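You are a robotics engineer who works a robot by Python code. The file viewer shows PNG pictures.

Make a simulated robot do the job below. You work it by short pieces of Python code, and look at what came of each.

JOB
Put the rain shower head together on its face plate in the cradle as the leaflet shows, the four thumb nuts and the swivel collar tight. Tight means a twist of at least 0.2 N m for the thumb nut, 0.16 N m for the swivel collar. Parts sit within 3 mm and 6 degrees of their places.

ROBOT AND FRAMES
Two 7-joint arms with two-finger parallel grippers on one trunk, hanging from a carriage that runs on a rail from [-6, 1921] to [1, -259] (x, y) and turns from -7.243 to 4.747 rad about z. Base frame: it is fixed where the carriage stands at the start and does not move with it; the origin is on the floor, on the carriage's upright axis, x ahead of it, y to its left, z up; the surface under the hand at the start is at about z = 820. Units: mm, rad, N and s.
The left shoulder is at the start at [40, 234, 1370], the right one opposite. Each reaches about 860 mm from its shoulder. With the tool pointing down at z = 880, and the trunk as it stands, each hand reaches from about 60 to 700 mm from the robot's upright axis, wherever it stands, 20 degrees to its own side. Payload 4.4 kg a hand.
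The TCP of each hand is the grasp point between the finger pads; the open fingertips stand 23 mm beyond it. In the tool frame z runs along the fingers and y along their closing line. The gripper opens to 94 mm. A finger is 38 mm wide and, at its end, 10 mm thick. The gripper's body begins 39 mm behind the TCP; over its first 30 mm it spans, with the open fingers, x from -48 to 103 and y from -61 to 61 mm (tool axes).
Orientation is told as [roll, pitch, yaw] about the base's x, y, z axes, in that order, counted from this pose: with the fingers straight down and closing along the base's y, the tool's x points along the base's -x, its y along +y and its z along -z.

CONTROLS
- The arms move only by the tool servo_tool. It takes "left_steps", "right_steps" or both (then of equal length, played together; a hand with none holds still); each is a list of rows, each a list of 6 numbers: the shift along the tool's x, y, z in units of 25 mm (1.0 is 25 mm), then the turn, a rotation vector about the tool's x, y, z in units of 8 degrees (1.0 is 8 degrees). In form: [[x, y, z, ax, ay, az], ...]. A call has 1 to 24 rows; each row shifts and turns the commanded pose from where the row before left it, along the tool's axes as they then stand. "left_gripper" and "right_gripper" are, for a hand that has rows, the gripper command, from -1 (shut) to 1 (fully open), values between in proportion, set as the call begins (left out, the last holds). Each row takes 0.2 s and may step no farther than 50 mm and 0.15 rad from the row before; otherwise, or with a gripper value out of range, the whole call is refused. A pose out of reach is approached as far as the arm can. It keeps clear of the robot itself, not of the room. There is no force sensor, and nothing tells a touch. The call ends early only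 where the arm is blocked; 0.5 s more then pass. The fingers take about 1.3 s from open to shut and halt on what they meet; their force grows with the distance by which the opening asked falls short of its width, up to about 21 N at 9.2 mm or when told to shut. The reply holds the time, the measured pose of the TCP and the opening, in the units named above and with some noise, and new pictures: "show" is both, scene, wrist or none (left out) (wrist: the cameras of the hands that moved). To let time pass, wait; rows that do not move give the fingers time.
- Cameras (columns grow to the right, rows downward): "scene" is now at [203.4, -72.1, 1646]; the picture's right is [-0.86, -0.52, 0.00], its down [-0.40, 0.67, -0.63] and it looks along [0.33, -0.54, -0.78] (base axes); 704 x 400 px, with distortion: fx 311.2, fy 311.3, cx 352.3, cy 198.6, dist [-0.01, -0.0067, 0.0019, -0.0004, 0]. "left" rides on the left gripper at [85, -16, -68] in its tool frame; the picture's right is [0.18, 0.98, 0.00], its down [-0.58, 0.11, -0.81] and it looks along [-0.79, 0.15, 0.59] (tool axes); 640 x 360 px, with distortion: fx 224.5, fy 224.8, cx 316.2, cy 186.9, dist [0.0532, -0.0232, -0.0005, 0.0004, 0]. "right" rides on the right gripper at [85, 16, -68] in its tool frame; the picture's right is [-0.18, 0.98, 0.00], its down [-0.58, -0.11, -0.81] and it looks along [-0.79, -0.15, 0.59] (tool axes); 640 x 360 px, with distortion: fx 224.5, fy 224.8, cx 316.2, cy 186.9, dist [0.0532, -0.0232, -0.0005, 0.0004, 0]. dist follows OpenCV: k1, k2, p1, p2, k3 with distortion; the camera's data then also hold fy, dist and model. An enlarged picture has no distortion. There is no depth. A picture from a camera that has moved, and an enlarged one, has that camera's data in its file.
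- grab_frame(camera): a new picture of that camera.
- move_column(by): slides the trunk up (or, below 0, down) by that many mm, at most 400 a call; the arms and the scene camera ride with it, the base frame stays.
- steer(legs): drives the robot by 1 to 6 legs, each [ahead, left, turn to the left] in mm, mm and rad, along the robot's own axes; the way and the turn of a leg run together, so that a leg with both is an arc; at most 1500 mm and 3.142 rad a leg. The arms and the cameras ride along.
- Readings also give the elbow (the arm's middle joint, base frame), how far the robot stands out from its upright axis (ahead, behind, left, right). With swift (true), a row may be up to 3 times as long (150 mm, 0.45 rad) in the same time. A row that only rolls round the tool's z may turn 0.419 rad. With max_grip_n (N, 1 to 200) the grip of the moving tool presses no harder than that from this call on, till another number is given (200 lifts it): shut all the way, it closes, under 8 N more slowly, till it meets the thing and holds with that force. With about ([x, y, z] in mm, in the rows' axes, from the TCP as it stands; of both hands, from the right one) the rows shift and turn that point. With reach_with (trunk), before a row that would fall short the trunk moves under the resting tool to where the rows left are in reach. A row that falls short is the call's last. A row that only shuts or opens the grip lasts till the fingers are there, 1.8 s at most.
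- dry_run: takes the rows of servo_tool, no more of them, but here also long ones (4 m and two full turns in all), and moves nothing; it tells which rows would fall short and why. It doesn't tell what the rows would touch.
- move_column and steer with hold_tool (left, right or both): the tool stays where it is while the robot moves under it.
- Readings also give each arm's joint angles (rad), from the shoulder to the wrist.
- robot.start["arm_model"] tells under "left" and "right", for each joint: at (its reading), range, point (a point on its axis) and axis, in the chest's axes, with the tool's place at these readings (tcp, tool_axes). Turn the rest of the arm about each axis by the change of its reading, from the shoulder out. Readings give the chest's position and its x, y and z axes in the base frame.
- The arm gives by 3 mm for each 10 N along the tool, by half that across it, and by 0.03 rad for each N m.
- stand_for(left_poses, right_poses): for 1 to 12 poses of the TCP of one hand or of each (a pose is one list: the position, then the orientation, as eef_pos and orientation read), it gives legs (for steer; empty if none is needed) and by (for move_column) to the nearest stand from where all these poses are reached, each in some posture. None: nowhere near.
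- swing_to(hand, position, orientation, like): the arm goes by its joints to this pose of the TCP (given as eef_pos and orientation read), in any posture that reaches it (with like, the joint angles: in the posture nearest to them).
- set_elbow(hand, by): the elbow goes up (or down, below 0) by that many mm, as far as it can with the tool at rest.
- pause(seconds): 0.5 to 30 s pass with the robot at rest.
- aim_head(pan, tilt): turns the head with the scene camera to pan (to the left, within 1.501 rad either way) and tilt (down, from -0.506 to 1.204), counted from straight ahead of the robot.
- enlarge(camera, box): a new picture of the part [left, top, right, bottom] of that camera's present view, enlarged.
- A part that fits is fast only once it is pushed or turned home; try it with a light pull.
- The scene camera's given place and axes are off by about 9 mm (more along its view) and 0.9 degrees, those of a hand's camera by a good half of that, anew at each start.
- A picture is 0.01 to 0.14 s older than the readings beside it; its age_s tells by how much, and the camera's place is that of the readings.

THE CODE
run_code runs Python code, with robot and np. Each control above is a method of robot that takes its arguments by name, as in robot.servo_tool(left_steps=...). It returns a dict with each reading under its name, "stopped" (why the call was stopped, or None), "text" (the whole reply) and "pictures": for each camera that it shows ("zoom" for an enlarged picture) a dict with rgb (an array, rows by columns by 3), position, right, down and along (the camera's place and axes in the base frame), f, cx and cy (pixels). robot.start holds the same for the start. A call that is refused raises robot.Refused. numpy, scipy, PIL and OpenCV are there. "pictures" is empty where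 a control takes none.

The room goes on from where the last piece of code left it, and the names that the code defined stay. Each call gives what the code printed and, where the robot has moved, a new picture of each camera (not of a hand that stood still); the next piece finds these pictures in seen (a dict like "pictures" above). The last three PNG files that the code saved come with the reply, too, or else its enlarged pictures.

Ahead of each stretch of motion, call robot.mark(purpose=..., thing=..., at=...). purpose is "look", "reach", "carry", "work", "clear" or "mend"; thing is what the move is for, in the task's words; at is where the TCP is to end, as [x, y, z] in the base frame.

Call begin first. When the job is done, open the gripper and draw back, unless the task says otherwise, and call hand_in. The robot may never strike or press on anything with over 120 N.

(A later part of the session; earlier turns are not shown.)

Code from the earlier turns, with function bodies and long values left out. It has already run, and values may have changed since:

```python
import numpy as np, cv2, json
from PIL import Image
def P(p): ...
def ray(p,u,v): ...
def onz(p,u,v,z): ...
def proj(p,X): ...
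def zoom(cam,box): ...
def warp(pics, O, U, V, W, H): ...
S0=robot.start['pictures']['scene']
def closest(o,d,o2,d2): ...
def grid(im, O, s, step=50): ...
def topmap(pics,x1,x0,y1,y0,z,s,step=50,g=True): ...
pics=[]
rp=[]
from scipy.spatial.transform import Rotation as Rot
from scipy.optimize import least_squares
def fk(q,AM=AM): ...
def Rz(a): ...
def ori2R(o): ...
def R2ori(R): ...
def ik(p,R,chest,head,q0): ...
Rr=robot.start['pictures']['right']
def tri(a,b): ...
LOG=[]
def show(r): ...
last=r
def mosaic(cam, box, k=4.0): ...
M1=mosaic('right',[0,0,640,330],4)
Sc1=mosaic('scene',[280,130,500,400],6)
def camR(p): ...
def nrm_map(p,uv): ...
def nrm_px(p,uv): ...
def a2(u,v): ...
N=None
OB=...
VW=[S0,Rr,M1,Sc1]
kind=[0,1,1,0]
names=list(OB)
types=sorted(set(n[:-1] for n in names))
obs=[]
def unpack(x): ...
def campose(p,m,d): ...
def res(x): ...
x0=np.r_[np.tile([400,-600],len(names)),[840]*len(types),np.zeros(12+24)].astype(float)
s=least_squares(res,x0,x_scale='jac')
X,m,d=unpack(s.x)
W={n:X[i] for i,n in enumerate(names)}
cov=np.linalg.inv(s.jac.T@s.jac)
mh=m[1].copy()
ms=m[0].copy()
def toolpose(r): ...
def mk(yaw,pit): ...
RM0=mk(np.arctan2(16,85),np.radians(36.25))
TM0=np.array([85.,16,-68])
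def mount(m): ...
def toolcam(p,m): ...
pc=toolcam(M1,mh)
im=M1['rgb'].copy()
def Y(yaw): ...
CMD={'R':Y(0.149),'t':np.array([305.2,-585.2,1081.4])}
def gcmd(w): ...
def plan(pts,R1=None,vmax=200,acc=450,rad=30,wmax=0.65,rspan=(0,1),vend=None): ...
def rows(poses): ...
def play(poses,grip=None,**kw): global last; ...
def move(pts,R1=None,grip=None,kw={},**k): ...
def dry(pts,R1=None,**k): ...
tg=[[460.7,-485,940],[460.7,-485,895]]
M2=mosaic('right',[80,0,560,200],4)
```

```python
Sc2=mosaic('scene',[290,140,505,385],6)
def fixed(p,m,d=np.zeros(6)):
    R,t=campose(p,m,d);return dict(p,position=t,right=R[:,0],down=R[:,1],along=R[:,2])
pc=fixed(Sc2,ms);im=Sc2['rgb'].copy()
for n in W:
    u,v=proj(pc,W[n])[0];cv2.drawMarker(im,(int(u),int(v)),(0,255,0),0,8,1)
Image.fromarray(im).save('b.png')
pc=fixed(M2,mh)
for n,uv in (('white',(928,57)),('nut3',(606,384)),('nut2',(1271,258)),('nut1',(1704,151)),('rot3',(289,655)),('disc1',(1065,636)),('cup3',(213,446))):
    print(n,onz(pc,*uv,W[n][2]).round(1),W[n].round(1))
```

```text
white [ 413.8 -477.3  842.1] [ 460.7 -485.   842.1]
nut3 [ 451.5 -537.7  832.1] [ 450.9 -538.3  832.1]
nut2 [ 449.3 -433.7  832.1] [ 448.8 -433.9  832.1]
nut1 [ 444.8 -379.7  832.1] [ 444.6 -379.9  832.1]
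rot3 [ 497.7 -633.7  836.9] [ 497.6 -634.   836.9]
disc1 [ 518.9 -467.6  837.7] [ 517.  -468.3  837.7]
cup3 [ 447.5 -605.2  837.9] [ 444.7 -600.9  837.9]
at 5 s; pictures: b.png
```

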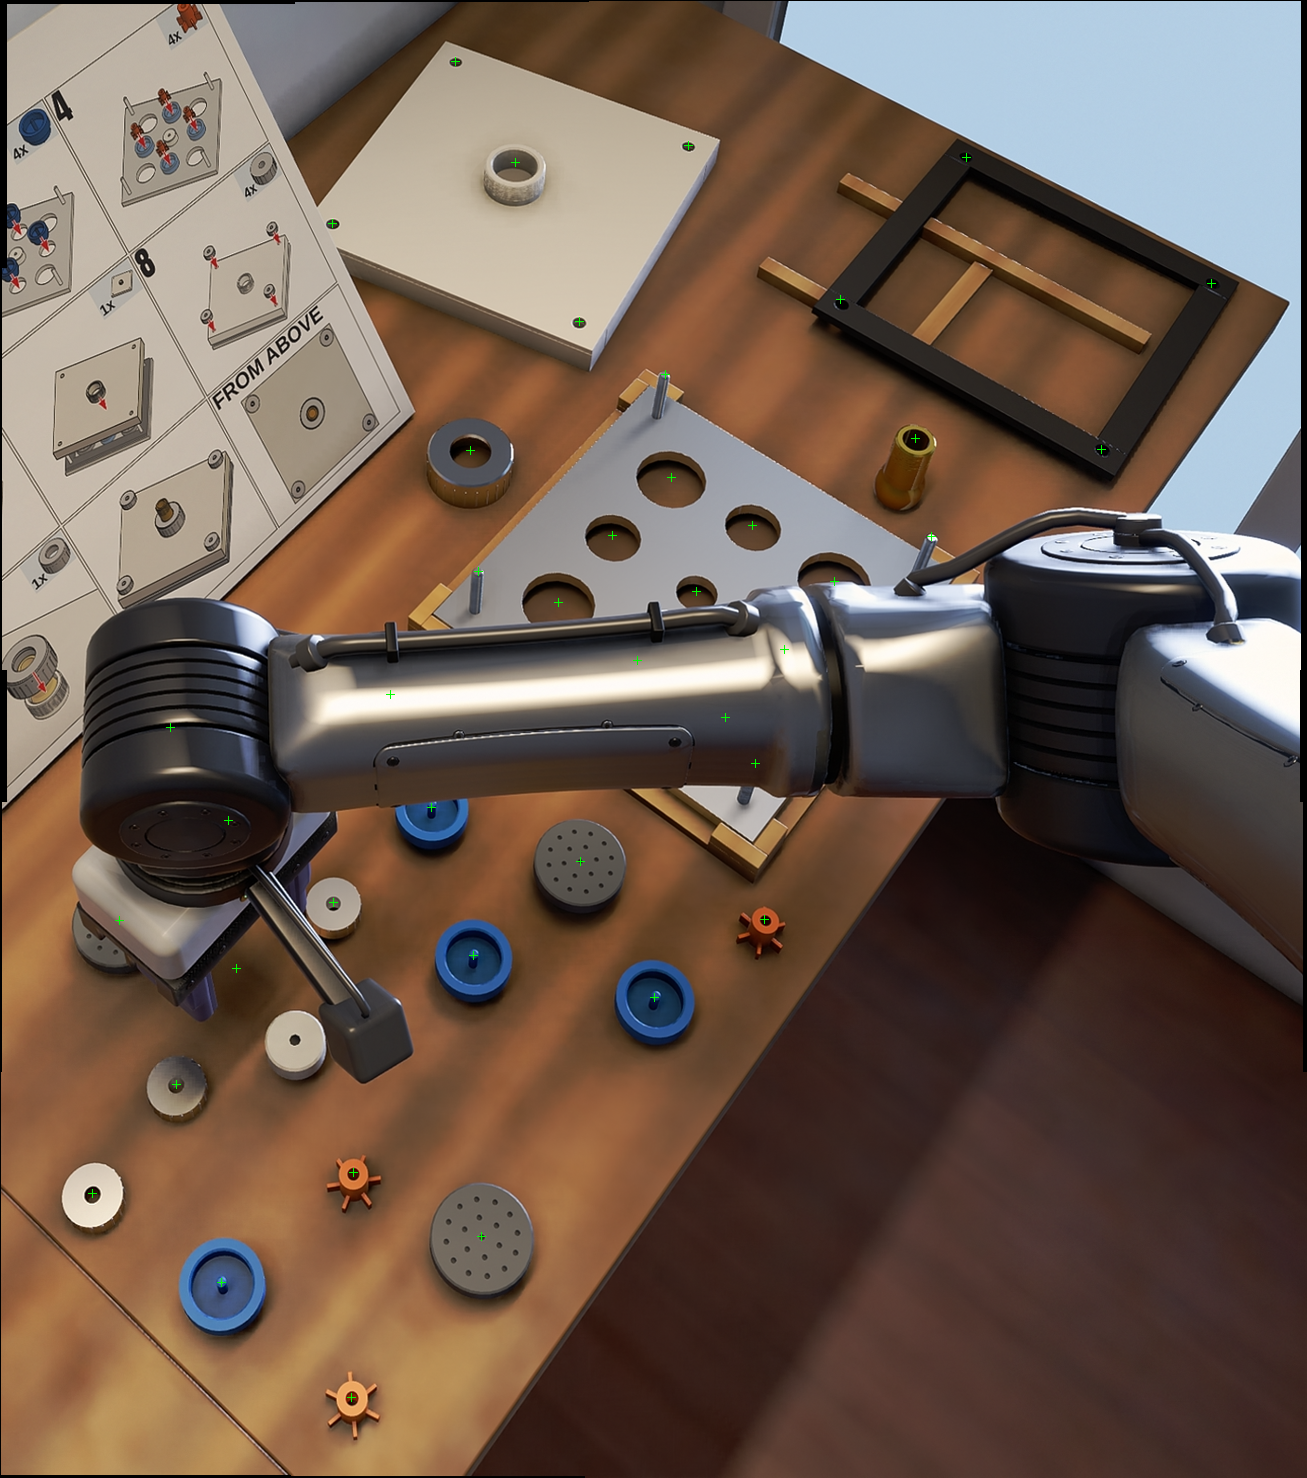

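```python
from scipy.ndimage import gaussian_filter1d, map_coordinates
def merge(ps,f,cam):
    x0=min(-p['cx']/p['f'] for p in ps);x1=max((p['rgb'].shape[1]-p['cx'])/p['f'] for p in ps)
    y0=min(-p['cy']/p['f'] for p in ps);y1=max((p['rgb'].shape[0]-p['cy'])/p['f'] for p in ps)
    Wm,Hm=int((x1-x0)*f),int((y1-y0)*f);cx,cy=-x0*f,-y0*f
    acc=np.zeros((Hm,Wm,3),np.float32);wt=np.zeros((Hm,Wm),np.float32)
    for p in ps:
        s=f/p['f'];h,w=p['rgb'].shape[:2];M=np.array([[s,0,cx-s*p['cx']],[0,s,cy-s*p['cy']]])
        m=np.minimum.outer(np.minimum(np.arange(h),np.arange(h)[::-1]),np.minimum(np.arange(w),np.arange(w)[::-1])).clip(0,30).astype(np.float32)
        m=cv2.warpAffine(m,M,(Wm,Hm));acc+=cv2.warpAffine(np.ascontiguousarray(p['rgb']),M,(Wm,Hm),flags=cv2.INTER_CUBIC,borderMode=cv2.BORDER_REPLICATE)*m[...,None];wt+=m
    o={a:np.array(ps[0][a],float) for a in('position','right','down','along')}
    o.update(rgb=(acc/np.maximum(wt,1e-6)[...,None]).clip(0,255).astype(np.uint8),f=f,cx=cx,cy=cy,cam=cam);return o
M0=merge(rp,898,'right');M0['r']=robot.start;Sc0=merge(pics,1867,'scene');M1['r']=LOG[0]
def circ(c,r,n=90,a0=0,a1=360):
    a=np.radians(np.linspace(a0,a1,n));return np.array(c,float)+r*np.c_[np.cos(a),np.sin(a),0*a]
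def onzs(p,uv,z):
    d=np.c_[(uv[:,0]-p['cx'])/p['f'],(uv[:,1]-p['cy'])/p['f'],np.ones(len(uv))]@np.array([p['right'],p['down'],p['along']])
    return p['position']+d*((z-p['position'][2])/d[:,2])[:,None]
def fitc(p,c,r,win=1.5,rtol=0.5,arcs=((0,360),),thr=2.0,n=120):
    # horizontal circle at height c[2]: Hough on radial edge strength, then sub-pixel fit
    c=np.array(c,float);im=p['rgb'];h,w=im.shape[:2]
    a=np.radians(np.concatenate([np.arange(a0,a1,360/n) for a0,a1 in arcs]));e=np.c_[np.cos(a),np.sin(a),0*a]
    mmpp=np.dot(c-p['position'],p['along'])/p['f'];st=mmpp/2
    for it,(wn,rt) in enumerate(((win,rtol),(min(win,2*mmpp),min(rtol,mmpp)))):
        s=np.arange(-wn*1.45-rt-4*mmpp,wn*1.45+rt+4*mmpp,st)
        X=c+e[:,None,:]*(r+s)[None,:,None];uv=proj(p,X.reshape(-1,3)).reshape(len(a),len(s),2).astype(np.float32)
        I=cv2.remap(im,uv[...,0],uv[...,1],cv2.INTER_LINEAR).astype(float)
        ok=((uv[...,0]>2)&(uv[...,0]<w-3)&(uv[...,1]>2)&(uv[...,1]<h-3)&(I.sum(2)>0)).all(1)
        G=np.linalg.norm(gaussian_filter1d(I,2,axis=1,order=1),axis=2)*2*ok[:,None]
        Gn=np.sqrt(np.minimum(G,40))
        g=np.arange(-wn,wn+1e-6,max(st,wn/14));gr=np.arange(-rt,rt+1e-6,max(st,rt/6)) if rt>0 else np.array([0.])
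        D=np.array(np.meshgrid(g,g,gr)).reshape(3,-1).T
        idx=np.clip(np.round((D[:,:2]@e[:,:2].T+D[:,2:]-s[0])/st).astype(int),0,len(s)-1)
        b=D[Gn[np.arange(len(a)),idx].sum(1).argmax()]
        if it==0: c[:2]+=b[:2];r+=b[2]
    i0=np.round((e[:,:2]@b[:2]+b[2]-s[0])/st).astype(int);pts=[]
    for k in range(len(a)):
        lo,hi=max(1,i0[k]-4),min(len(s)-1,i0[k]+5);j=lo+G[k,lo:hi].argmax()
        if G[k,j]<thr or j in(lo,hi-1): continue
        y0,y1,y2=G[k,j-1:j+2];pts.append(c+e[k]*(r+s[j]+st*0.5*(y0-y2)/(y0-2*y1+y2-1e-9)))
    if len(pts)<10: return None
    pts=np.array(pts);fr=(lambda x:np.linalg.norm(pts[:,:2]-x[:2],axis=1)-(x[2] if rtol>0 else r))
    so=least_squares(fr,np.r_[c[:2]+b[:2],r+b[2]],loss='cauchy',f_scale=0.5*mmpp);inl=abs(so.fun)<1.2*mmpp
    return dict(c=np.r_[so.x[:2],c[2]],r=so.x[2] if rtol>0 else r,uv=proj(p,pts[inl]),q=inl.sum()/len(a),rms=so.fun[inl].std())
RAD={'white':12.5,'nut':12,'disc':20,'cup':17,'rot':6,'cov':3.8,'boss':16,'gas':3.8,'ball':10,'collar':22}
HR={1:17.5,2:14,3:17.5,4:14,5:10,6:14,7:17.5,8:14,9:17.5}
W['white']=np.array([413.8,-477.3,842.1]);W['boss0']=np.array([662.1,-945,851.])
def typ(n): return n.rstrip('0123456789')
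def rad0(n): return HR[int(n[-1])] if typ(n)=='hole' else RAD[typ(n)]
for vn,p in (('M0',M0),('M1',M1),('M2',M2),('Sc1',Sc1),('Sc2',Sc2)):
    pc=fixed(p,mh if p['cam']=='right' else ms);o=[]
    for n in W:
        if typ(n)=='stud' or (n=='white' and vn in('M0','M1','Sc1')): continue
        f=fitc(pc,W[n],rad0(n),2,1.0)
        if f and f['q']>0.6: o.append('%s %s r%.2f q%.1f'%(n,(f['c']-W[n])[:2].round(1),f['r'],f['q']))
    print(vn,'; '.join(o))
```

```text
M0 nut1 [-0.5  0.5] r12.58 q0.9; nut2 [-0.2  0.5] r12.60 q0.9; nut3 [-0.6  0.9] r12.61 q0.9; nut4 [-0.6  0.5] r12.69 q0.9; disc1 [0.4 0.6] r21.13 q1.0; disc2 [0.  0.6] r21.18 q0.9; disc3 [0.  0.3] r21.11 q0.9; disc4 [-0.3  0.6] r21.08 q0.9; cup1 [0.1 0.6] r17.15 q1.0; cup2 [0.4 0.3] r17.18 q1.0; cup4 [-0.1  0.3] r17.15 q1.0; rot1 [-0.3  0.7] r6.09 q0.9; rot2 [-0.4  0.8] r6.10 q1.0; rot4 [-0.4  0.7] r6.13 q1.0; hole1 [-0.   0.5] r17.97 q1.0; hole2 [-0.4  0.5] r13.84 q1.0; hole3 [-0.2  0.5] r18.01 q0.9; hole4 [-0.5  0.6] r14.03 q0.9; hole5 [-0.4  0.6] r10.02 q0.9; hole6 [-0.3  0.4] r14.02 q1.0; hole7 [0.1 0.6] r17.93 q0.9; hole8 [-0.   0.5] r14.10 q1.0; hole9 [-0.1  0.9] r18.04 q1.0; cov1 [-1.3  1.7] r3.21 q1.0; cov2 [-1.4  2. ] r3.23 q1.0; gas1 [ 0.1 -1.9] r3.18 q0.9; ball0 [-0.3 -0.2] r10.95 q0.8
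M1 nut1 [ 0.3 -0.4] r12.61 q0.9; nut2 [ 0.7 -0.3] r12.72 q0.7; nut3 [ 0.5 -0.3] r12.62 q0.9; nut4 [ 0.9 -0.4] r12.63 q0.9; disc1 [1.5 0.2] r21.11 q1.0; disc2 [1.2 0. ] r21.10 q0.9; disc3 [ 0.9 -0.7] r21.13 q0.9; cup1 [0.6 0.4] r17.15 q1.0; cup2 [ 1.  -0.1] r17.15 q1.0; cup3 [ 1.5 -0.8] r17.21 q1.0; cup4 [ 0.4 -0.4] r17.14 q0.7; rot1 [ 0.3 -0.4] r6.05 q1.0; rot2 [ 0.3 -0.2] r6.05 q1.0; rot3 [ 0.5 -0.3] r6.08 q1.0; hole1 [ 1.1 -0.4] r18.22 q1.0; hole2 [ 0.7 -0.3] r14.21 q1.0; hole3 [ 1.  -0.4] r18.19 q1.0; hole4 [ 0.4 -0.2] r14.25 q1.0; hole5 [ 0.5 -0.2] r10.24 q1.0; hole6 [ 0.6 -0.6] r14.26 q1.0; hole7 [ 0.7 -0.4] r18.29 q1.0; hole8 [ 0.7 -0.4] r14.32 q1.0; hole9 [ 0.7 -0.3] r18.27 q1.0; cov1 [ 0.6 -0.7] r3.47 q1.0; cov2 [ 1.1 -1.3] r3.39 q1.0; cov3 [-0.2 -1.3] r3.06 q0.6; gas1 [ 0.7 -1. ] r3.41 q0.8; gas2 [-0.1 -0.1] r3.30 q0.9
M2 white [-0.2  0. ] r12.89 q0.6; nut1 [0.3 0.2] r12.48 q1.0; nut2 [0.6 0.2] r12.49 q0.9; nut3 [0.5 0.5] r12.52 q0.9; disc1 [1.2 0.8] r21.17 q0.7; cup3 [ 1.3 -1.2] r17.16 q1.0; rot3 [0.1 0.3] r6.08 q1.0
Sc1 nut1 [-0.1  0.1] r12.52 q1.0; nut2 [0.2 0. ] r12.52 q1.0; nut3 [0.1 0.3] r12.51 q1.0; nut4 [-0.2  0.1] r12.51 q0.9; disc1 [0.6 0.2] r21.03 q0.9; disc2 [0.3 0.3] r21.04 q0.9; disc3 [ 0.4 -0.2] r21.08 q0.7; disc4 [ 0.1 -0.1] r20.99 q0.9; cup1 [-0.  0.] r16.98 q1.0; cup2 [0.3 0. ] r17.01 q1.0; cup3 [ 0.6 -0.5] r17.03 q1.0; cup4 [ 0.1 -0.1] r17.01 q1.0; rot1 [0.1 0.1] r6.03 q1.0; rot2 [0.  0.3] r6.01 q1.0; rot3 [-0.2  0.3] r6.05 q0.9; rot4 [ 0.1 -0.1] r6.03 q1.0; hole1 [0.2 0.4] r18.33 q1.0; hole2 [-0.3  0.7] r14.34 q1.0; cov1 [-0.1  0.5] r3.79 q1.0; cov2 [0.  0.5] r3.82 q1.0; cov3 [-0.1  0.1] r3.93 q1.0; cov4 [ 0.1 -0. ] r3.92 q1.0; gas1 [-1.6  2. ] r3.24 q0.6; gas2 [ 1.1 -1. ] r3.71 q0.6; gas3 [ 0.  -0.2] r3.56 q0.8; collar0 [-0.4  0.7] r22.87 q1.0
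Sc2 nut1 [-0.2  0.2] r12.53 q1.0; nut2 [0.1 0.2] r12.49 q0.9; nut3 [-0.1  0.5] r12.52 q1.0; disc3 [ 0.2 -0.1] r21.07 q0.9; disc4 [-0.2  0.2] r21.01 q0.8; cup1 [-0.2  0.2] r16.99 q1.0; cup2 [0.1 0.2] r17.02 q1.0; cup4 [-0.1  0.2] r17.02 q1.0; rot1 [-0.1  0.4] r6.02 q1.0; rot2 [-0.2  0.4] r6.02 q1.0; rot4 [-0.2  0.1] r6.02 q1.0; hole1 [-0.1  0.6] r18.32 q0.8; hole2 [-0.5  0.9] r14.34 q1.0; hole3 [-0.2  1. ] r18.33 q1.0; hole5 [-0.4  0.9] r10.35 q0.9; hole6 [-0.4  0.8] r14.35 q1.0; hole9 [0.2 0.7] r18.12 q0.6; cov1 [-0.3  0.8] r3.81 q1.0; cov2 [-0.2  0.9] r3.82 q1.0; cov3 [-0.3  0.5] r3.94 q1.0; cov4 [-0.2  0.3] r3.92 q1.0; gas3 [-0.2  0.1] r3.62 q0.8; ball0 [-0.7  0.9] r9.33 q0.8; collar0 [-0.6  0.9] r22.87 q1.0
at 5 s; pictures: none, as the robot has not moved
```

```python
from scipy.sparse import lil_matrix
def tool_est(p):
    # tool pose from the reading and from the camera's own given pose, averaged
    R1,t1=toolpose(p['r']);R2=camR(p)@RM0.T;t2=p['position']-R2@TM0
    return R1@Rot.from_rotvec(0.5*Rot.from_matrix(R1.T@R2).as_rotvec()).as_matrix(),(t1+t2)/2
def camfrom(p,R,t,m=None):
    Rm,tm=mount(mh if m is None else m);Rc=R@Rm
    return dict(p,position=t+R@tm,right=Rc[:,0],down=Rc[:,1],along=Rc[:,2])
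def pert(R,t,d): return Rot.from_rotvec(d[3:]).as_matrix()@R,t+d[:3]
VIEWS=[];RT={'white':13,'nut':12.5,'disc':21,'cup':17,'rot':6,'cov':3.8,'ball':11,'collar':22.9,'holeL':18.3,'holeM':14.3,'holeS':10.3}
def rtype(n): return {18.3:'holeL',14.3:'holeM',10.3:'holeS'}[{1:18.3,3:18.3,7:18.3,9:18.3,5:10.3}.get(int(n[-1]),14.3)] if typ(n)=='hole' else typ(n)
def addview(p,ns,win=2,qmin=0.55):
    pc=camfrom(p,*tool_est(p)) if p['cam']=='right' else fixed(p,ms);ob={}
    for n in ns:
        f=fitc(pc,W[n],RT[rtype(n)],win,0.4)
        if f and f['q']>qmin:
            uv=f['uv'][np.linspace(0,len(f['uv'])-1,20).astype(int)];ob[n]=np.c_[(uv-[p['cx'],p['cy']])/p['f'],np.ones(len(uv))]
    VIEWS.append(dict(cam=p['cam'],ob=ob,pose=tool_est(p) if p['cam']=='right' else (camR(p),p['position']),d=np.zeros(6)))
    return list(ob)
base=[n for n in W if typ(n) in('nut','disc','cup','rot','hole')]
for p,ex in ((M0,['cov1','cov2']),(M1,['cov1','cov2']),(M2,['white']),(Sc0,['cov1','cov2']),(Sc1,['cov1','cov2','cov3','cov4','collar0']),(Sc2,['white','cov1','cov2','cov3','cov4','collar0'])):
    print(len(addview(p,base+ex,2.5)))
EXTRA=[]
def BA(verbose=True):
    global mh,ms
    ns=sorted({n for v in VIEWS for n in v['ob']});ts=sorted({typ(n) for n in ns});rs=sorted({rtype(n) for n in ns})
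    a=2*len(ns);b=a+len(ts);c=b+len(rs);e=c+12
    x0=np.r_[np.ravel([W[n][:2] for n in ns]),[next(W[n][2] for n in ns if typ(n)==t) for t in ts],[RT[r] for r in rs],mh,ms,np.ravel([v['d'] for v in VIEWS])]
    pk=[]
    for v in VIEWS:
        nn=[n for n in v['ob'] for _ in v['ob'][n]]
        pk.append((np.vstack(list(v['ob'].values())),np.array([ns.index(n) for n in nn]),np.array([ts.index(typ(n)) for n in nn]),np.array([rs.index(rtype(n)) for n in nn]),np.array([-1 if typ(n) in('hole','cov') else 1 for n in nn])))
    def f(x):
        o=[];xy=x[:a].reshape(-1,2);Rm,tm=mount(x[c:c+6])
        for i,v in enumerate(VIEWS):
            d=x[e+6*i:e+6*i+6];R,t=pert(*v['pose'],d)
            if v['cam']=='right': R,t=R@Rm,t+R@tm
            else: R,t=R@Rot.from_rotvec(x[c+9:c+12]).as_matrix(),t+R@x[c+6:c+9]
            u,jn,jt,jr,sg=pk[i];D=u@R.T;k=(x[a:b][jt]-t[2])/D[:,2];X=t[:2]+D[:,:2]*k[:,None]
            bias=sg*k*0.0004 if v['cam']=='right' else 0
            o.append((np.linalg.norm(X-xy[jn],axis=1)-x[b:c][jr]-bias)/(k*(0.0012 if v['cam']=='right' else 0.0005)))
            o.append(d/(np.r_[.6,.6,.6,.001,.001,.001] if v['cam']=='right' else np.r_[1,1,1,.001,.001,.001]))
        for ex in EXTRA: o.append(np.atleast_1d(ex(Rm,tm)))
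        return np.r_[np.concatenate(o),x[c:c+6]/np.r_[3,3,4,.005,.005,.005],x[c+6:e]/np.r_[5,5,7,.01,.01,.01]]
    s=least_squares(f,x0,x_scale='jac',loss='soft_l1',f_scale=2,max_nfev=15);x=s.x
    for i,n in enumerate(ns): W[n]=np.r_[x[2*i:2*i+2],x[a+ts.index(typ(n))]]
    for i,r in enumerate(rs): RT[r]=x[b+i]
    mh,ms=x[c:c+6].copy(),x[c+6:e].copy()
    for i,v in enumerate(VIEWS): v['d']=x[e+6*i:e+6*i+6].copy()
    sd=np.sqrt(np.diag(np.linalg.pinv(s.jac.T@s.jac)))
    if verbose:
        print('rms',s.fun.std().round(2),'mount',mount(mh)[1].round(2),(mh[3:]*1000).round(1),'sd',sd[c:c+3].round(2),(sd[c+3:c+6]*1000).round(1))
        print({t:round(x[a+i],2) for i,t in enumerate(ts)},{r:round(RT[r],2) for r in rs})
        print([(v['d']*[1,1,1,1000,1000,1000]).round(1).tolist() for v in VIEWS[-8:]])
BA()
for n in W: print(n,W[n].round(2),end='; ')
```

```text
25
26
7
21
23
22
rms 0.31 mount [ 84.91  14.83 -67.59] [-1.1 -4.7 -4.2] sd [2.46 2.6  3.11] [0.9 2.  1.7]
{'collar': np.float64(841.44), 'cov': np.float64(838.21), 'cup': np.float64(838.08), 'disc': np.float64(837.27), 'hole': np.float64(836.27), 'nut': np.float64(831.16), 'rot': np.float64(836.0), 'white': np.float64(840.42)} {'collar': np.float64(22.85), 'cov': np.float64(3.79), 'cup': np.float64(16.98), 'disc': np.float64(20.98), 'holeL': np.float64(18.25), 'holeM': np.float64(14.27), 'holeS': np.float64(10.31), 'nut': np.float64(12.48), 'rot': np.float64(6.0), 'white': np.float64(12.96)}
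[[0.0, -0.7, 0.3, 0.2, -0.0, 0.4], [0.0, 0.5, 0.2, -0.8, 0.8, -0.2], [-0.1, 0.1, -0.5, 0.3, -0.9, -0.2], [0.4, 0.5, 0.2, 0.1, 0.2, 0.0], [-0.2, -0.2, 0.1, 0.2, 0.0, 0.0], [-0.1, -0.1, -0.2, -0.2, -0.2, 0.0]]
white [ 413.3  -477.35  840.42]; nut1 [ 444.67 -379.52  831.16]; nut2 [ 449.09 -433.65  831.16]; nut3 [ 450.82 -537.86  831.16]; nut4 [ 568.99 -553.43  831.16]; disc1 [ 517.35 -467.8   837.27]; disc2 [ 512.3  -534.4   837.27]; disc3 [ 375.73 -623.97  837.27]; disc4 [ 310.93 -469.14  837.27]; cup1 [ 379.41 -388.6   838.08]; cup2 [ 385.34 -557.54  838.08]; cup3 [ 444.8  -601.05  838.08]; cup4 [ 313.21 -594.08  838.08]; rot1 [ 313.63 -391.68  836.  ]; rot2 [ 366.75 -454.25  836.  ]; rot3 [ 497.02 -633.74  836.  ]; rot4 [ 295.8  -655.73  836.  ]; hole1 [ 465.96 -728.25  836.27]; hole2 [ 468.09 -778.31  836.27]; hole3 [ 466.2  -828.35  836.27]; hole4 [ 415.9  -726.38  836.27]; hole5 [ 416.05 -778.46  836.27]; hole6 [ 416.2  -830.46  836.27]; hole7 [ 365.92 -728.47  836.27]; hole8 [ 364.1  -778.55  836.27]; hole9 [ 366.18 -828.53  836.27]; cov1 [ 566.94 -882.95  838.21]; cov2 [  599.5  -1039.88   838.21]; cov3 [  756.2  -1007.4    838.21]; cov4 [ 723.64 -850.49  838.21]; boss0 [ 662.1 -945.   851. ]; gas1 [ 464.35 -995.74  836.15]; gas2 [  466.14 -1143.69   836.15]; gas3 [ 301.23 -994.35  836.15]; gas4 [  307.46 -1143.59   836.15]; ball0 [ 375.17 -912.19  866.47]; collar0 [ 556.25 -770.51  841.44]; stud1 [ 495.56 -698.64  872.66]; stud2 [ 496.12 -858.47  872.66]; stud3 [ 336.9  -858.87  872.66]; stud4 [ 336.2  -699.1   872.66];
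at 5 s; pictures: none, as the robot has not moved
```

```python
def crops(L,s=50,k=5):
    o=[]
    for p,(u,v) in L:
        im=cv2.resize(p['rgb'][v-s:v+s,u-s:u+s],None,fx=k,fy=k,interpolation=cv2.INTER_CUBIC);im=(255*(im/255.)**0.6).astype(np.uint8)
        cv2.drawMarker(im,(int((s+.5)*k),int((s+.5)*k)),(0,255,0),0,14,1);o.append(im)
    return o
FP=[(M1,(1717,473)),(M1,(960,589)),(M1,(1678,690)),(M1,(1074,756)),(M2,(1109,443)),(M2,(737,501)),(M1,(1876,840)),(M1,(832,930))]
c=crops(FP,40,4);Image.fromarray(np.vstack([np.hstack(c[:4]),np.hstack(c[4:])])).save('a1.png')
def ff(x,show=False):
    m=np.r_[x[:3],mh[3:]];a,b=x[3:5];o=[]
    pts=[[a,47+b,23],[a,-47-b,23],[-a,47+b,23],[-a,-47-b,23],[a,22.7+b,23],[a,-22.7-b,23]]
    for (p,uv),X in zip(FP,pts): o+=list(proj(toolcam(p,m),X)[0]-uv)
    for (u1,u2),k in ((((787,1110),(1877,1050)),5),(((999,1098),(1592,1065)),8)):
        o+=list(proj(toolcam(M1,m),[x[5],-x[k+1 if k==5 else k],x[7]])[0]-u1)+list(proj(toolcam(M1,m),[x[5],x[k+1 if k==5 else k],x[7]])[0]-u2)
    return np.array(o)
s=least_squares(ff,np.r_[mh[:3],18,0,30,35,-45,20]);print(s.x.round(2),s.fun.round(1),mount(np.r_[s.x[:3],mh[3:]])[1])
```

```text
[ -1.45  -1.32  -3.23  18.63   0.95  26.14  39.61 -47.85  21.69] [ 0.4 -0.   0.1 -1.  -0.6 -2.3  0.2  2.6 -0.   1.2 -0.3 -0.3 -0.1  0.4
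 -0.1 -0.9  0.1  0.5  0.1  0.1] [ 88.59070118  15.19948382 -68.84665756]
at 5 s; pictures: a1.png
```

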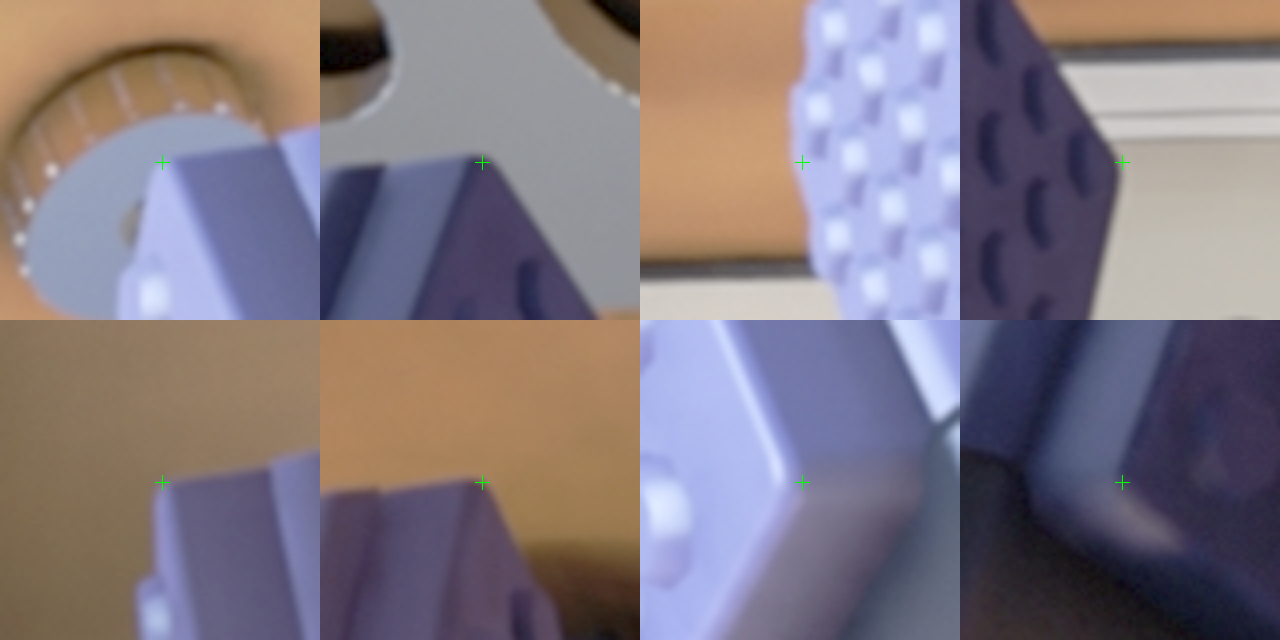

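```python
EXTRA[:]=[lambda Rm,tm:(tm-[88.5,15.2,-68.8])/[.8,.3,.7]]
old=W['hole5'].copy();BA();dW=W['hole5']-old;print(dW)
for n in W:
    if typ(n) in('stud','gas','ball','boss'): W[n]=W[n]+dW
def vcam(i,p):
    v=VIEWS[i];R,t=pert(*v['pose'],v['d'])
    if v['cam']=='right': return camfrom(p,R,t)
    Rc=R@Rot.from_rotvec(ms[3:]).as_matrix();return dict(p,position=t+R@ms[:3],right=Rc[:,0],down=Rc[:,1],along=Rc[:,2])
def side(p,c,r,z0,z1,k=10,half=None,gam=0.6):
    # picture on the upright plane through the axis, facing the camera; ticks give heights of the near edge of a circle of radius r
    c=np.array(c,float);n=c-p['position'];n[2]=0;n/=np.linalg.norm(n);u=np.cross(n,[0,0,1.]);half=half or r+6
    O=np.r_[c[:2],z1]-u*half-n*r
    im=warp([p],O,u/k,np.array([0,0,-1./k]),int(2*half*k),int((z1-z0)*k));im=(255*(im/255.)**gam).astype(np.uint8)
    for z in range(int(z0)+1,int(z1)):
        y=int((z1-z)*k);x=int(half*k);cv2.line(im,(x-(8 if z%5==0 else 3),y),(x+(8 if z%5==0 else 3),y),(0,255,0),1)
        if z%5==0: cv2.putText(im,str(z),(x+12,y+4),0,0.4,(0,255,0),1)
    return im
c0,c1,c2=vcam(0,M0),vcam(1,M1),vcam(2,M2)
w0=onz(c0,*(M0['f']*nrm_map(Rr,(342,396))+[M0['cx'],M0['cy']]),W['white'][2])
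Image.fromarray(np.hstack([side(c0,w0,13,812,850,half=18),side(c2,W['cup3'],17,812,850,half=20),side(c2,W['disc1'],21,812,850,half=24),side(c2,W['nut3'],12.5,812,850,half=15),side(c2,W['rot3'],6,812,850,half=14)])).save('a1.png')
print(W['white'])
```

```text
rms 0.31 mount [ 88.21  15.2  -68.77] [-1.  -4.9 -4. ] sd [0.33 0.71 0.75] [0.9 2.  1.6]
{'collar': np.float64(840.86), 'cov': np.float64(839.18), 'cup': np.float64(839.04), 'disc': np.float64(838.23), 'hole': np.float64(837.24), 'nut': np.float64(832.12), 'rot': np.float64(836.96), 'white': np.float64(956.83)} {'collar': np.float64(22.91), 'cov': np.float64(3.79), 'cup': np.float64(16.99), 'disc': np.float64(21.0), 'holeL': np.float64(18.27), 'holeM': np.float64(14.28), 'holeS': np.float64(10.32), 'nut': np.float64(12.49), 'rot': np.float64(6.0), 'white': np.float64(0.8)}
[[0.0, -0.7, 0.4, 0.2, 0.0, 0.4], [-0.0, 0.8, 0.2, -0.8, 0.8, -0.2], [-0.0, -0.1, -0.7, 0.2, -1.0, -0.3], [0.4, 0.3, 0.2, -0.0, 0.2, 0.0], [-0.2, -0.2, 0.1, 0.3, 0.0, 0.1], [-0.1, -0.1, -0.2, -0.2, -0.2, 0.0]]
[-3.28506586 -0.01994176  0.96927848]
[ 376.37729558 -469.83476055  956.83104715]
at 5 s; pictures: a1.png
```

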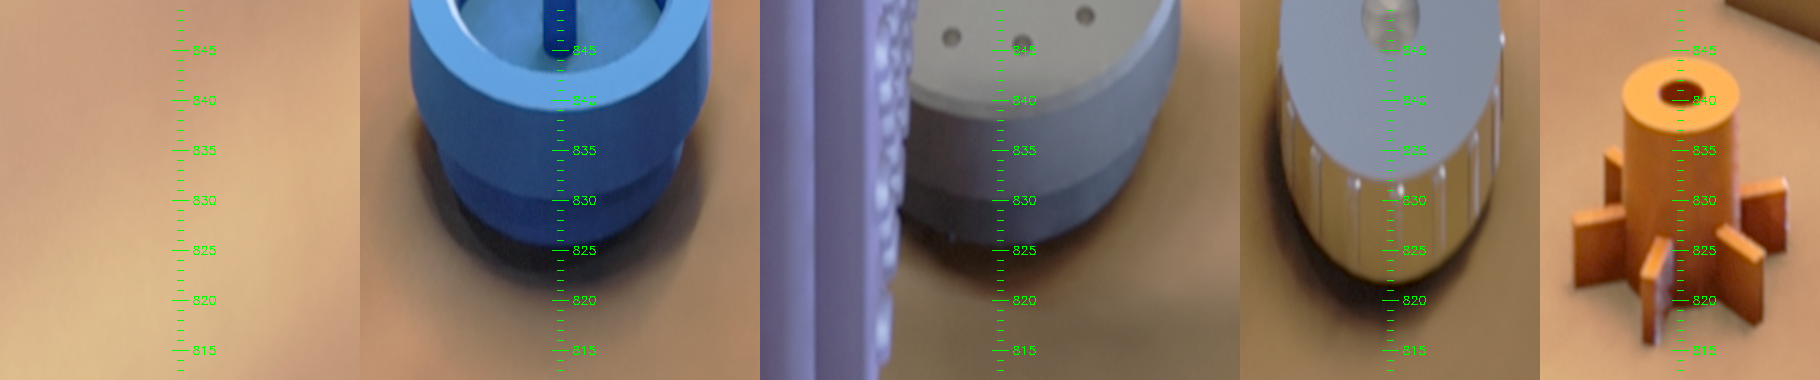

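```python
VIEWS[2]['ob'].pop('white',None);VIEWS[5]['ob'].pop('white',None);RT['white']=13.0;RT['collar']=22.9
for v in VIEWS: v['ob'].pop('collar0',None)
W['collar0']=np.array([553.0,-770.5,842.4])
c5=vcam(5,Sc2)
def tri2(pa,ua,pb,ub):
    o1,o2=pa['position'],pb['position'];d1,d2=ray(pa,*ua),ray(pb,*ub);t=np.linalg.lstsq(np.c_[d1,-d2],o2-o1,rcond=None)[0];return (o1+d1*t[0]).round(1),(o2+d2*t[1]).round(1)
print(tri2(c2,(928,57),c5,(294.5,1040)))
W['white']=onz(c2,928,57,842.2);print(W['white'],fitc(c2,W['white'],13,1,0.5)['r'])
R,t=pert(*VIEWS[2]['pose'],VIEWS[2]['d']);print(t-CMD['t'],Rot.from_matrix(R@CMD['R'].T).as_rotvec())
def grip(w,n=1,**kw): return play([(CMD['R'],CMD['t'])]*n,w,**kw)
OFF=np.array([0.8,0.7,0.8])
g=np.r_[W['white'][:2],856]-OFF
robot.mark(purpose='reach',thing='white centre nozzle',at=list(g))
move([g+[0,0,36],g],vmax=120,rad=20)
grip(0)
BOX=[236,40,396,175]
def snap(box=BOX,k=4):
    p=mosaic('right',box,k);p['r']=last;p['cmd']=dict(CMD);return p
G1=snap([140,0,500,170]);Image.fromarray(G1['rgb']).save('a1.png')
```

```text
(array([ 411.9, -477.5,  836.2]), array([ 418.3, -479. ,  838.2]))
[ 410.17217096 -477.14129157  842.2       ] 12.928077965124457
[1.43865066 0.7280075  0.25093787] [-0.00281029  0.00461167  0.0054437 ]
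t 6.3 pos [409.9, -476.8, 854.7] err [ 0.5  1.  -0.5] [-1.  6.  5.] w 45.4 q [ 0.16  0.71 -0.69  1.79  0.64 -1.46  0.81] 
t 7.3 pos [411.7, -477.9, 854.9] err [ 2.3 -0.1 -0.3] [-1.  6.  5.] w 24.6 q [ 0.16  0.71 -0.69  1.79  0.64 -1.46  0.81]
at 7 s; pictures: scene, right, a1.png
```

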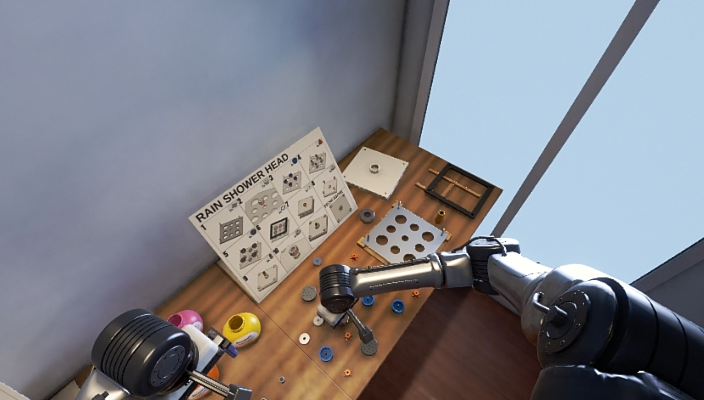

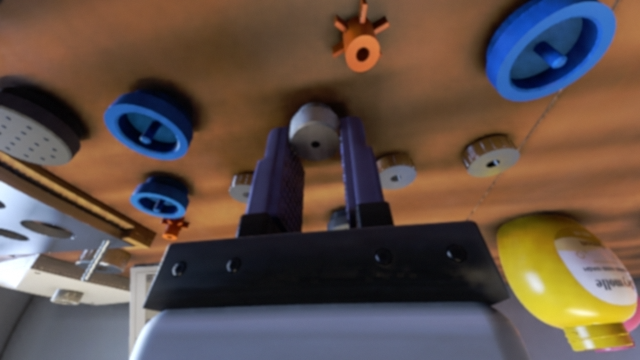

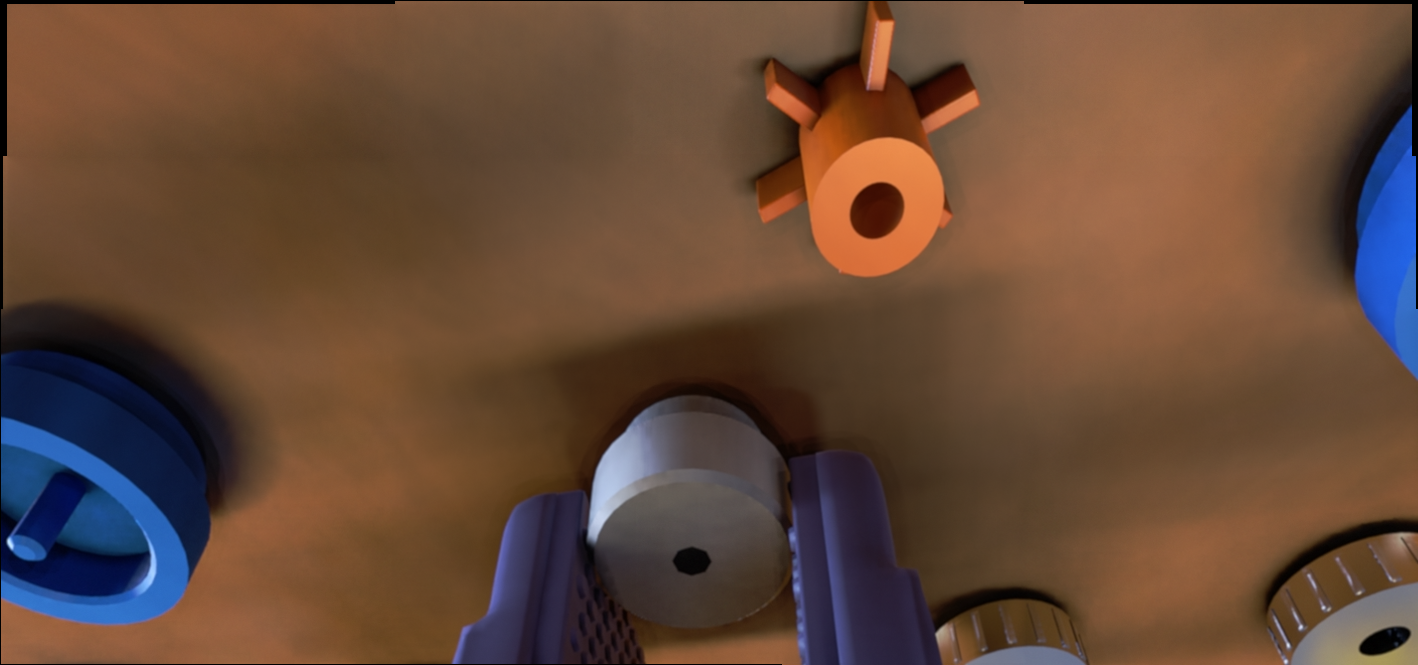

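```python
FULL=[0,0,640,235]
G1=snap(FULL)
print(addview(G1,['rot2','cup1','cup2','cup3','nut1','nut2','disc3'],2.5,0.4));BA()
cg=vcam(-1,G1);Rg,tg=pert(*VIEWS[-1]['pose'],VIEWS[-1]['d']);print('tool',tg,tg-CMD['t'])
pt=toolcam(G1,mh)
for z in (10,11,12,13,14):
    c=onz(pt,*(proj(toolcam(G1,mh),[0,0,12])[0]*0+[G1['cx']+(316.2-316.2)*4,G1['cy']+(144-186.9)*4]),z)
    h=fitc(pt,c,2.5,2,0.5);f=fitc(pt,h['c'],12.3,0.6,0.3);f2=fitc(pt,h['c']+[0,0,0.6],13,0.6,0.3,arcs=((-50,50),(130,230)))
    print(z,h['c'].round(2),round(h['r'],2),f['c'].round(2),round(f['r'],2),round(f['q'],2),f2['c'].round(2),round(f2['r'],2),(tg+Rg@f['c']).round(1))
def fkbase(r):
    t,R,_=fk(np.array(r['right_joint angles']));A=np.array(r['chest axes']).T;return A@R,A@t+np.array(r['chest position'])
for r_ in LOG: print((fkbase(r_)[1]-r_['right_eef_pos']).round(1),r_['chest position'],r_['right_joint angles'])
```

```text
['rot2', 'cup1', 'cup2', 'cup3', 'nut1', 'nut2']
rms 0.31 mount [ 88.21  15.2  -68.77] [-0.6 -5.1 -4.3] sd [0.33 0.71 0.75] [0.8 1.9 1.5]
{'cov': np.float64(839.18), 'cup': np.float64(839.04), 'disc': np.float64(838.19), 'hole': np.float64(837.24), 'nut': np.float64(832.07), 'rot': np.float64(836.95)} {'cov': np.float64(3.79), 'cup': np.float64(17.0), 'disc': np.float64(20.99), 'holeL': np.float64(18.27), 'holeM': np.float64(14.28), 'holeS': np.float64(10.32), 'nut': np.float64(12.49), 'rot': np.float64(6.0)}
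[[0.1, -0.7, 0.4, 0.3, -0.2, 0.2], [0.0, 0.7, 0.2, -0.6, 0.8, -0.3], [-0.1, -0.1, -0.7, 0.3, -1.2, -0.5], [0.4, 0.3, 0.1, -0.0, 0.1, 0.0], [-0.2, -0.2, 0.1, 0.2, 0.1, 0.0], [-0.1, -0.1, -0.2, -0.2, -0.2, 0.0], [-0.1, 0.1, -0.0, -0.4, 0.4, 0.5]]
tool [ 411.17871998 -477.73352832  855.59689397] [1.80654901 0.10776325 0.39689397]
10 [16.01  0.59 10.  ] 2.17 [15.3   0.99 10.  ] 12.25 0.37 [16.28  0.61 10.6 ] 12.48 [ 395.8 -476.8  845.7]
11 [15.09  0.4  11.  ] 2.19 [14.96  0.53 11.  ] 11.79 0.6 [15.39  0.48 11.6 ] 12.63 [ 396.2 -477.3  844.7]
12 [14.17  0.22 12.  ] 2.22 [14.09  0.35 12.  ] 11.89 0.72 [14.48  0.28 12.6 ] 12.78 [ 397.  -477.5  843.7]
13 [13.26  0.03 13.  ] 2.25 [13.17  0.17 13.  ] 12.05 0.73 [13.57  0.1  13.6 ] 12.94 [ 397.9 -477.7  842.7]
14 [12.34 -0.15 14.  ] 2.28 [12.26 -0.02 14.  ] 12.18 0.72 [12.67 -0.09 14.6 ] 13.1 [ 398.8 -477.9  841.7]
[-0.4  2.3  0.9] [0.6, -254.6, 1370.8] [-0.223, 1.621, -0.339, 2.505, 1.131, -1.208, 1.011]
[-0.4  1.  -0.7] [0.5, -254.6, 1370.8] [0.279, 0.709, -0.663, 1.751, 0.724, -1.541, 0.757]
[0.7 0.3 1. ] [0.5, -254.6, 1370.8] [0.157, 0.709, -0.691, 1.792, 0.642, -1.457, 0.812]
[-1.2  1.7  1.4] [0.6, -254.6, 1370.8] [0.157, 0.71, -0.691, 1.794, 0.644, -1.457, 0.81]
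at 7 s; pictures: 139_zoom.png, 140_zoom.png, 141_zoom.png
```

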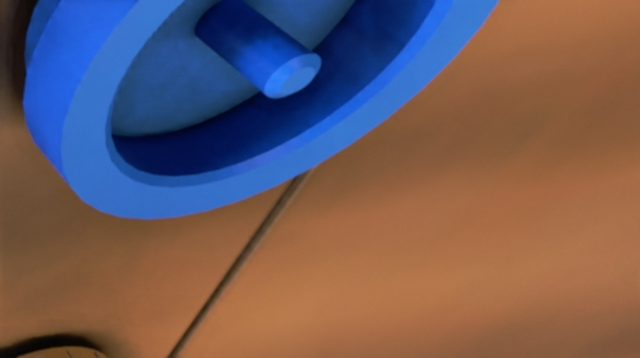

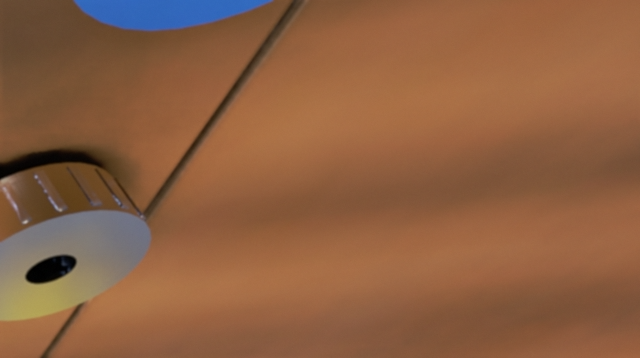

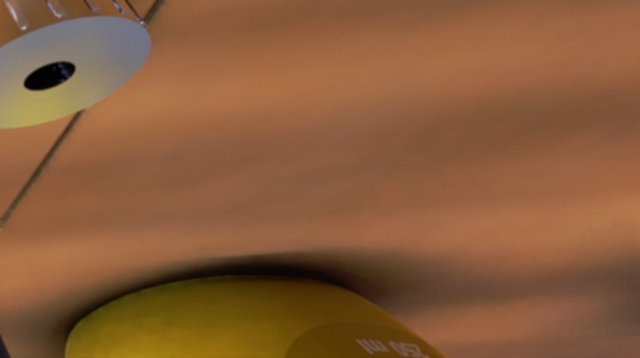

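```python
def locate(p,ns,win=2.0,qmin=0.3,store=True,quiet=False):
    R0_,t0=tool_est(p);R,t=R0_,t0;Rm,tm=mount(mh)
    for it,wn in enumerate((win,0.5)):
        pc=camfrom(p,R,t);ob={}
        for n in ns:
            if np.dot(W[n]-pc['position'],pc['along'])<30: continue
            f=fitc(pc,W[n],RT[rtype(n)],wn,0.2 if it else 0.1)
            if f and f['q']>qmin:
                uv=f['uv'][np.linspace(0,len(f['uv'])-1,20).astype(int)];ob[n]=np.c_[(uv-[p['cx'],p['cy']])/p['f'],np.ones(len(uv))]
        def fr(d,sep=False):
            Ra,ta=pert(R0_,t0,d);Rc,tc=Ra@Rm,ta+Ra@tm;o=[]
            for n,u in ob.items():
                D=u@Rc.T;k=(W[n][2]-tc[2])/D[:,2];X=tc[:2]+D[:,:2]*k[:,None]
                o.append((np.linalg.norm(X-W[n][:2],axis=1)-RT[rtype(n)]-(-1 if typ(n) in('hole','cov') else 1)*k*0.0004)/(k*0.0012))
            return o if sep else np.concatenate(o+[d/np.r_[.7,.7,.7,.0012,.0012,.0012]])
        s=least_squares(fr,np.zeros(6),x_scale=np.r_[1,1,1,.005,.005,.005],loss='cauchy',f_scale=1.5);R,t=pert(R0_,t0,s.x)
    rm={n:round(float(np.sqrt((e**2).mean())),1) for n,e in zip(ob,fr(s.x,True))}
    if not quiet: print('loc',rm,'d',(s.x*[1,1,1,1e3,1e3,1e3]).round(1),'off',(t-p['cmd']['t']).round(2),(Rot.from_matrix(R@p['cmd']['R'].T).as_rotvec()*1e3).round(1))
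    ob={n:u for n,u in ob.items() if rm[n]<1.0}
    if store and len(ob)>=3: VIEWS.append(dict(cam='right',ob=ob,pose=(R0_,t0),d=s.x))
    p['R'],p['t']=R,t
    return R,t
def draw(p,world=(),tool=(),box=None,k=1,name='a1.png',gam=0.75):
    im=(255*(p['rgb']/255.)**gam).astype(np.uint8)
    for pc,L,col in ((camfrom(p,p['R'],p['t']) if 'R' in p else None,world,(0,255,0)),(toolcam(p,mh),tool,(255,0,0))):
        for c,r in L:
            for u,v in proj(pc,circ(c,r,48)): cv2.circle(im,(int(u*16),int(v*16)),14,col,-1,cv2.LINE_AA,4)
    if box is not None:
        l,t_,r_,b=[int(round(x)) for x in((box[0]-316.2)*p['f']/224.5+p['cx'],(box[1]-186.9)*p['f']/224.5+p['cy'],(box[2]-316.2)*p['f']/224.5+p['cx'],(box[3]-186.9)*p['f']/224.5+p['cy'])]
        im=im[max(t_,0):b,max(l,0):r_]
    if k!=1: im=cv2.resize(im,None,fx=k,fy=k,interpolation=cv2.INTER_AREA if k<1 else cv2.INTER_CUBIC)
    if name: Image.fromarray(im).save(name)
    return im
HOLES=['hole%d'%i for i in range(1,10)]
ROFF=Rot.from_rotvec([-0.0014,0.0056,0.0052]).as_matrix()
OFF=np.array([1.4,0.4,0.3])
held=np.array([12.9,0.05,13.4]);bot=held+[0,0,20]
Rt=Y(0);tt=W['hole5']+[0,0,6]-Rt@bot-OFF
robot.mark(purpose='carry',thing='white centre nozzle',at=list(tt-[0,0,14]))
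move([CMD['t']+[0,0,45],np.r_[tt[:2],CMD['t'][2]+45],tt],ROFF.T@Rt,rspan=(0.1,0.9))
H=snap(FULL);R,t=locate(H,HOLES)
print('bottom-hole',(t+R@bot-W['hole5']).round(2))
draw(H,[(W[n],RT[rtype(n)]) for n in HOLES],[(held,12.2),(held+[0,0,12],13),(bot,10)],box=[100,0,540,200])
```

```text
t 9.9 pos [424.8, -777.9, 877.6] err [0.6 1.1 1.3] [-0. -2.  1.] w 24.6 q [-0.07  1.14 -0.41  1.46  1.14 -1.08  0.22] 
loc {'hole1': 0.7, 'hole2': 0.5, 'hole3': 1.8, 'hole4': 1.0, 'hole5': 1.3, 'hole6': 0.6, 'hole8': 1.0, 'hole9': 0.6} d [-0.6 -0.9 -0.4  2.5  0.3  1.9] off [0.72 1.18 0.84] [ 2.2 -3.1  3.6]
bottom-hole [-0.39  0.92  6.43]
at 10 s; pictures: scene, right, a1.png
```

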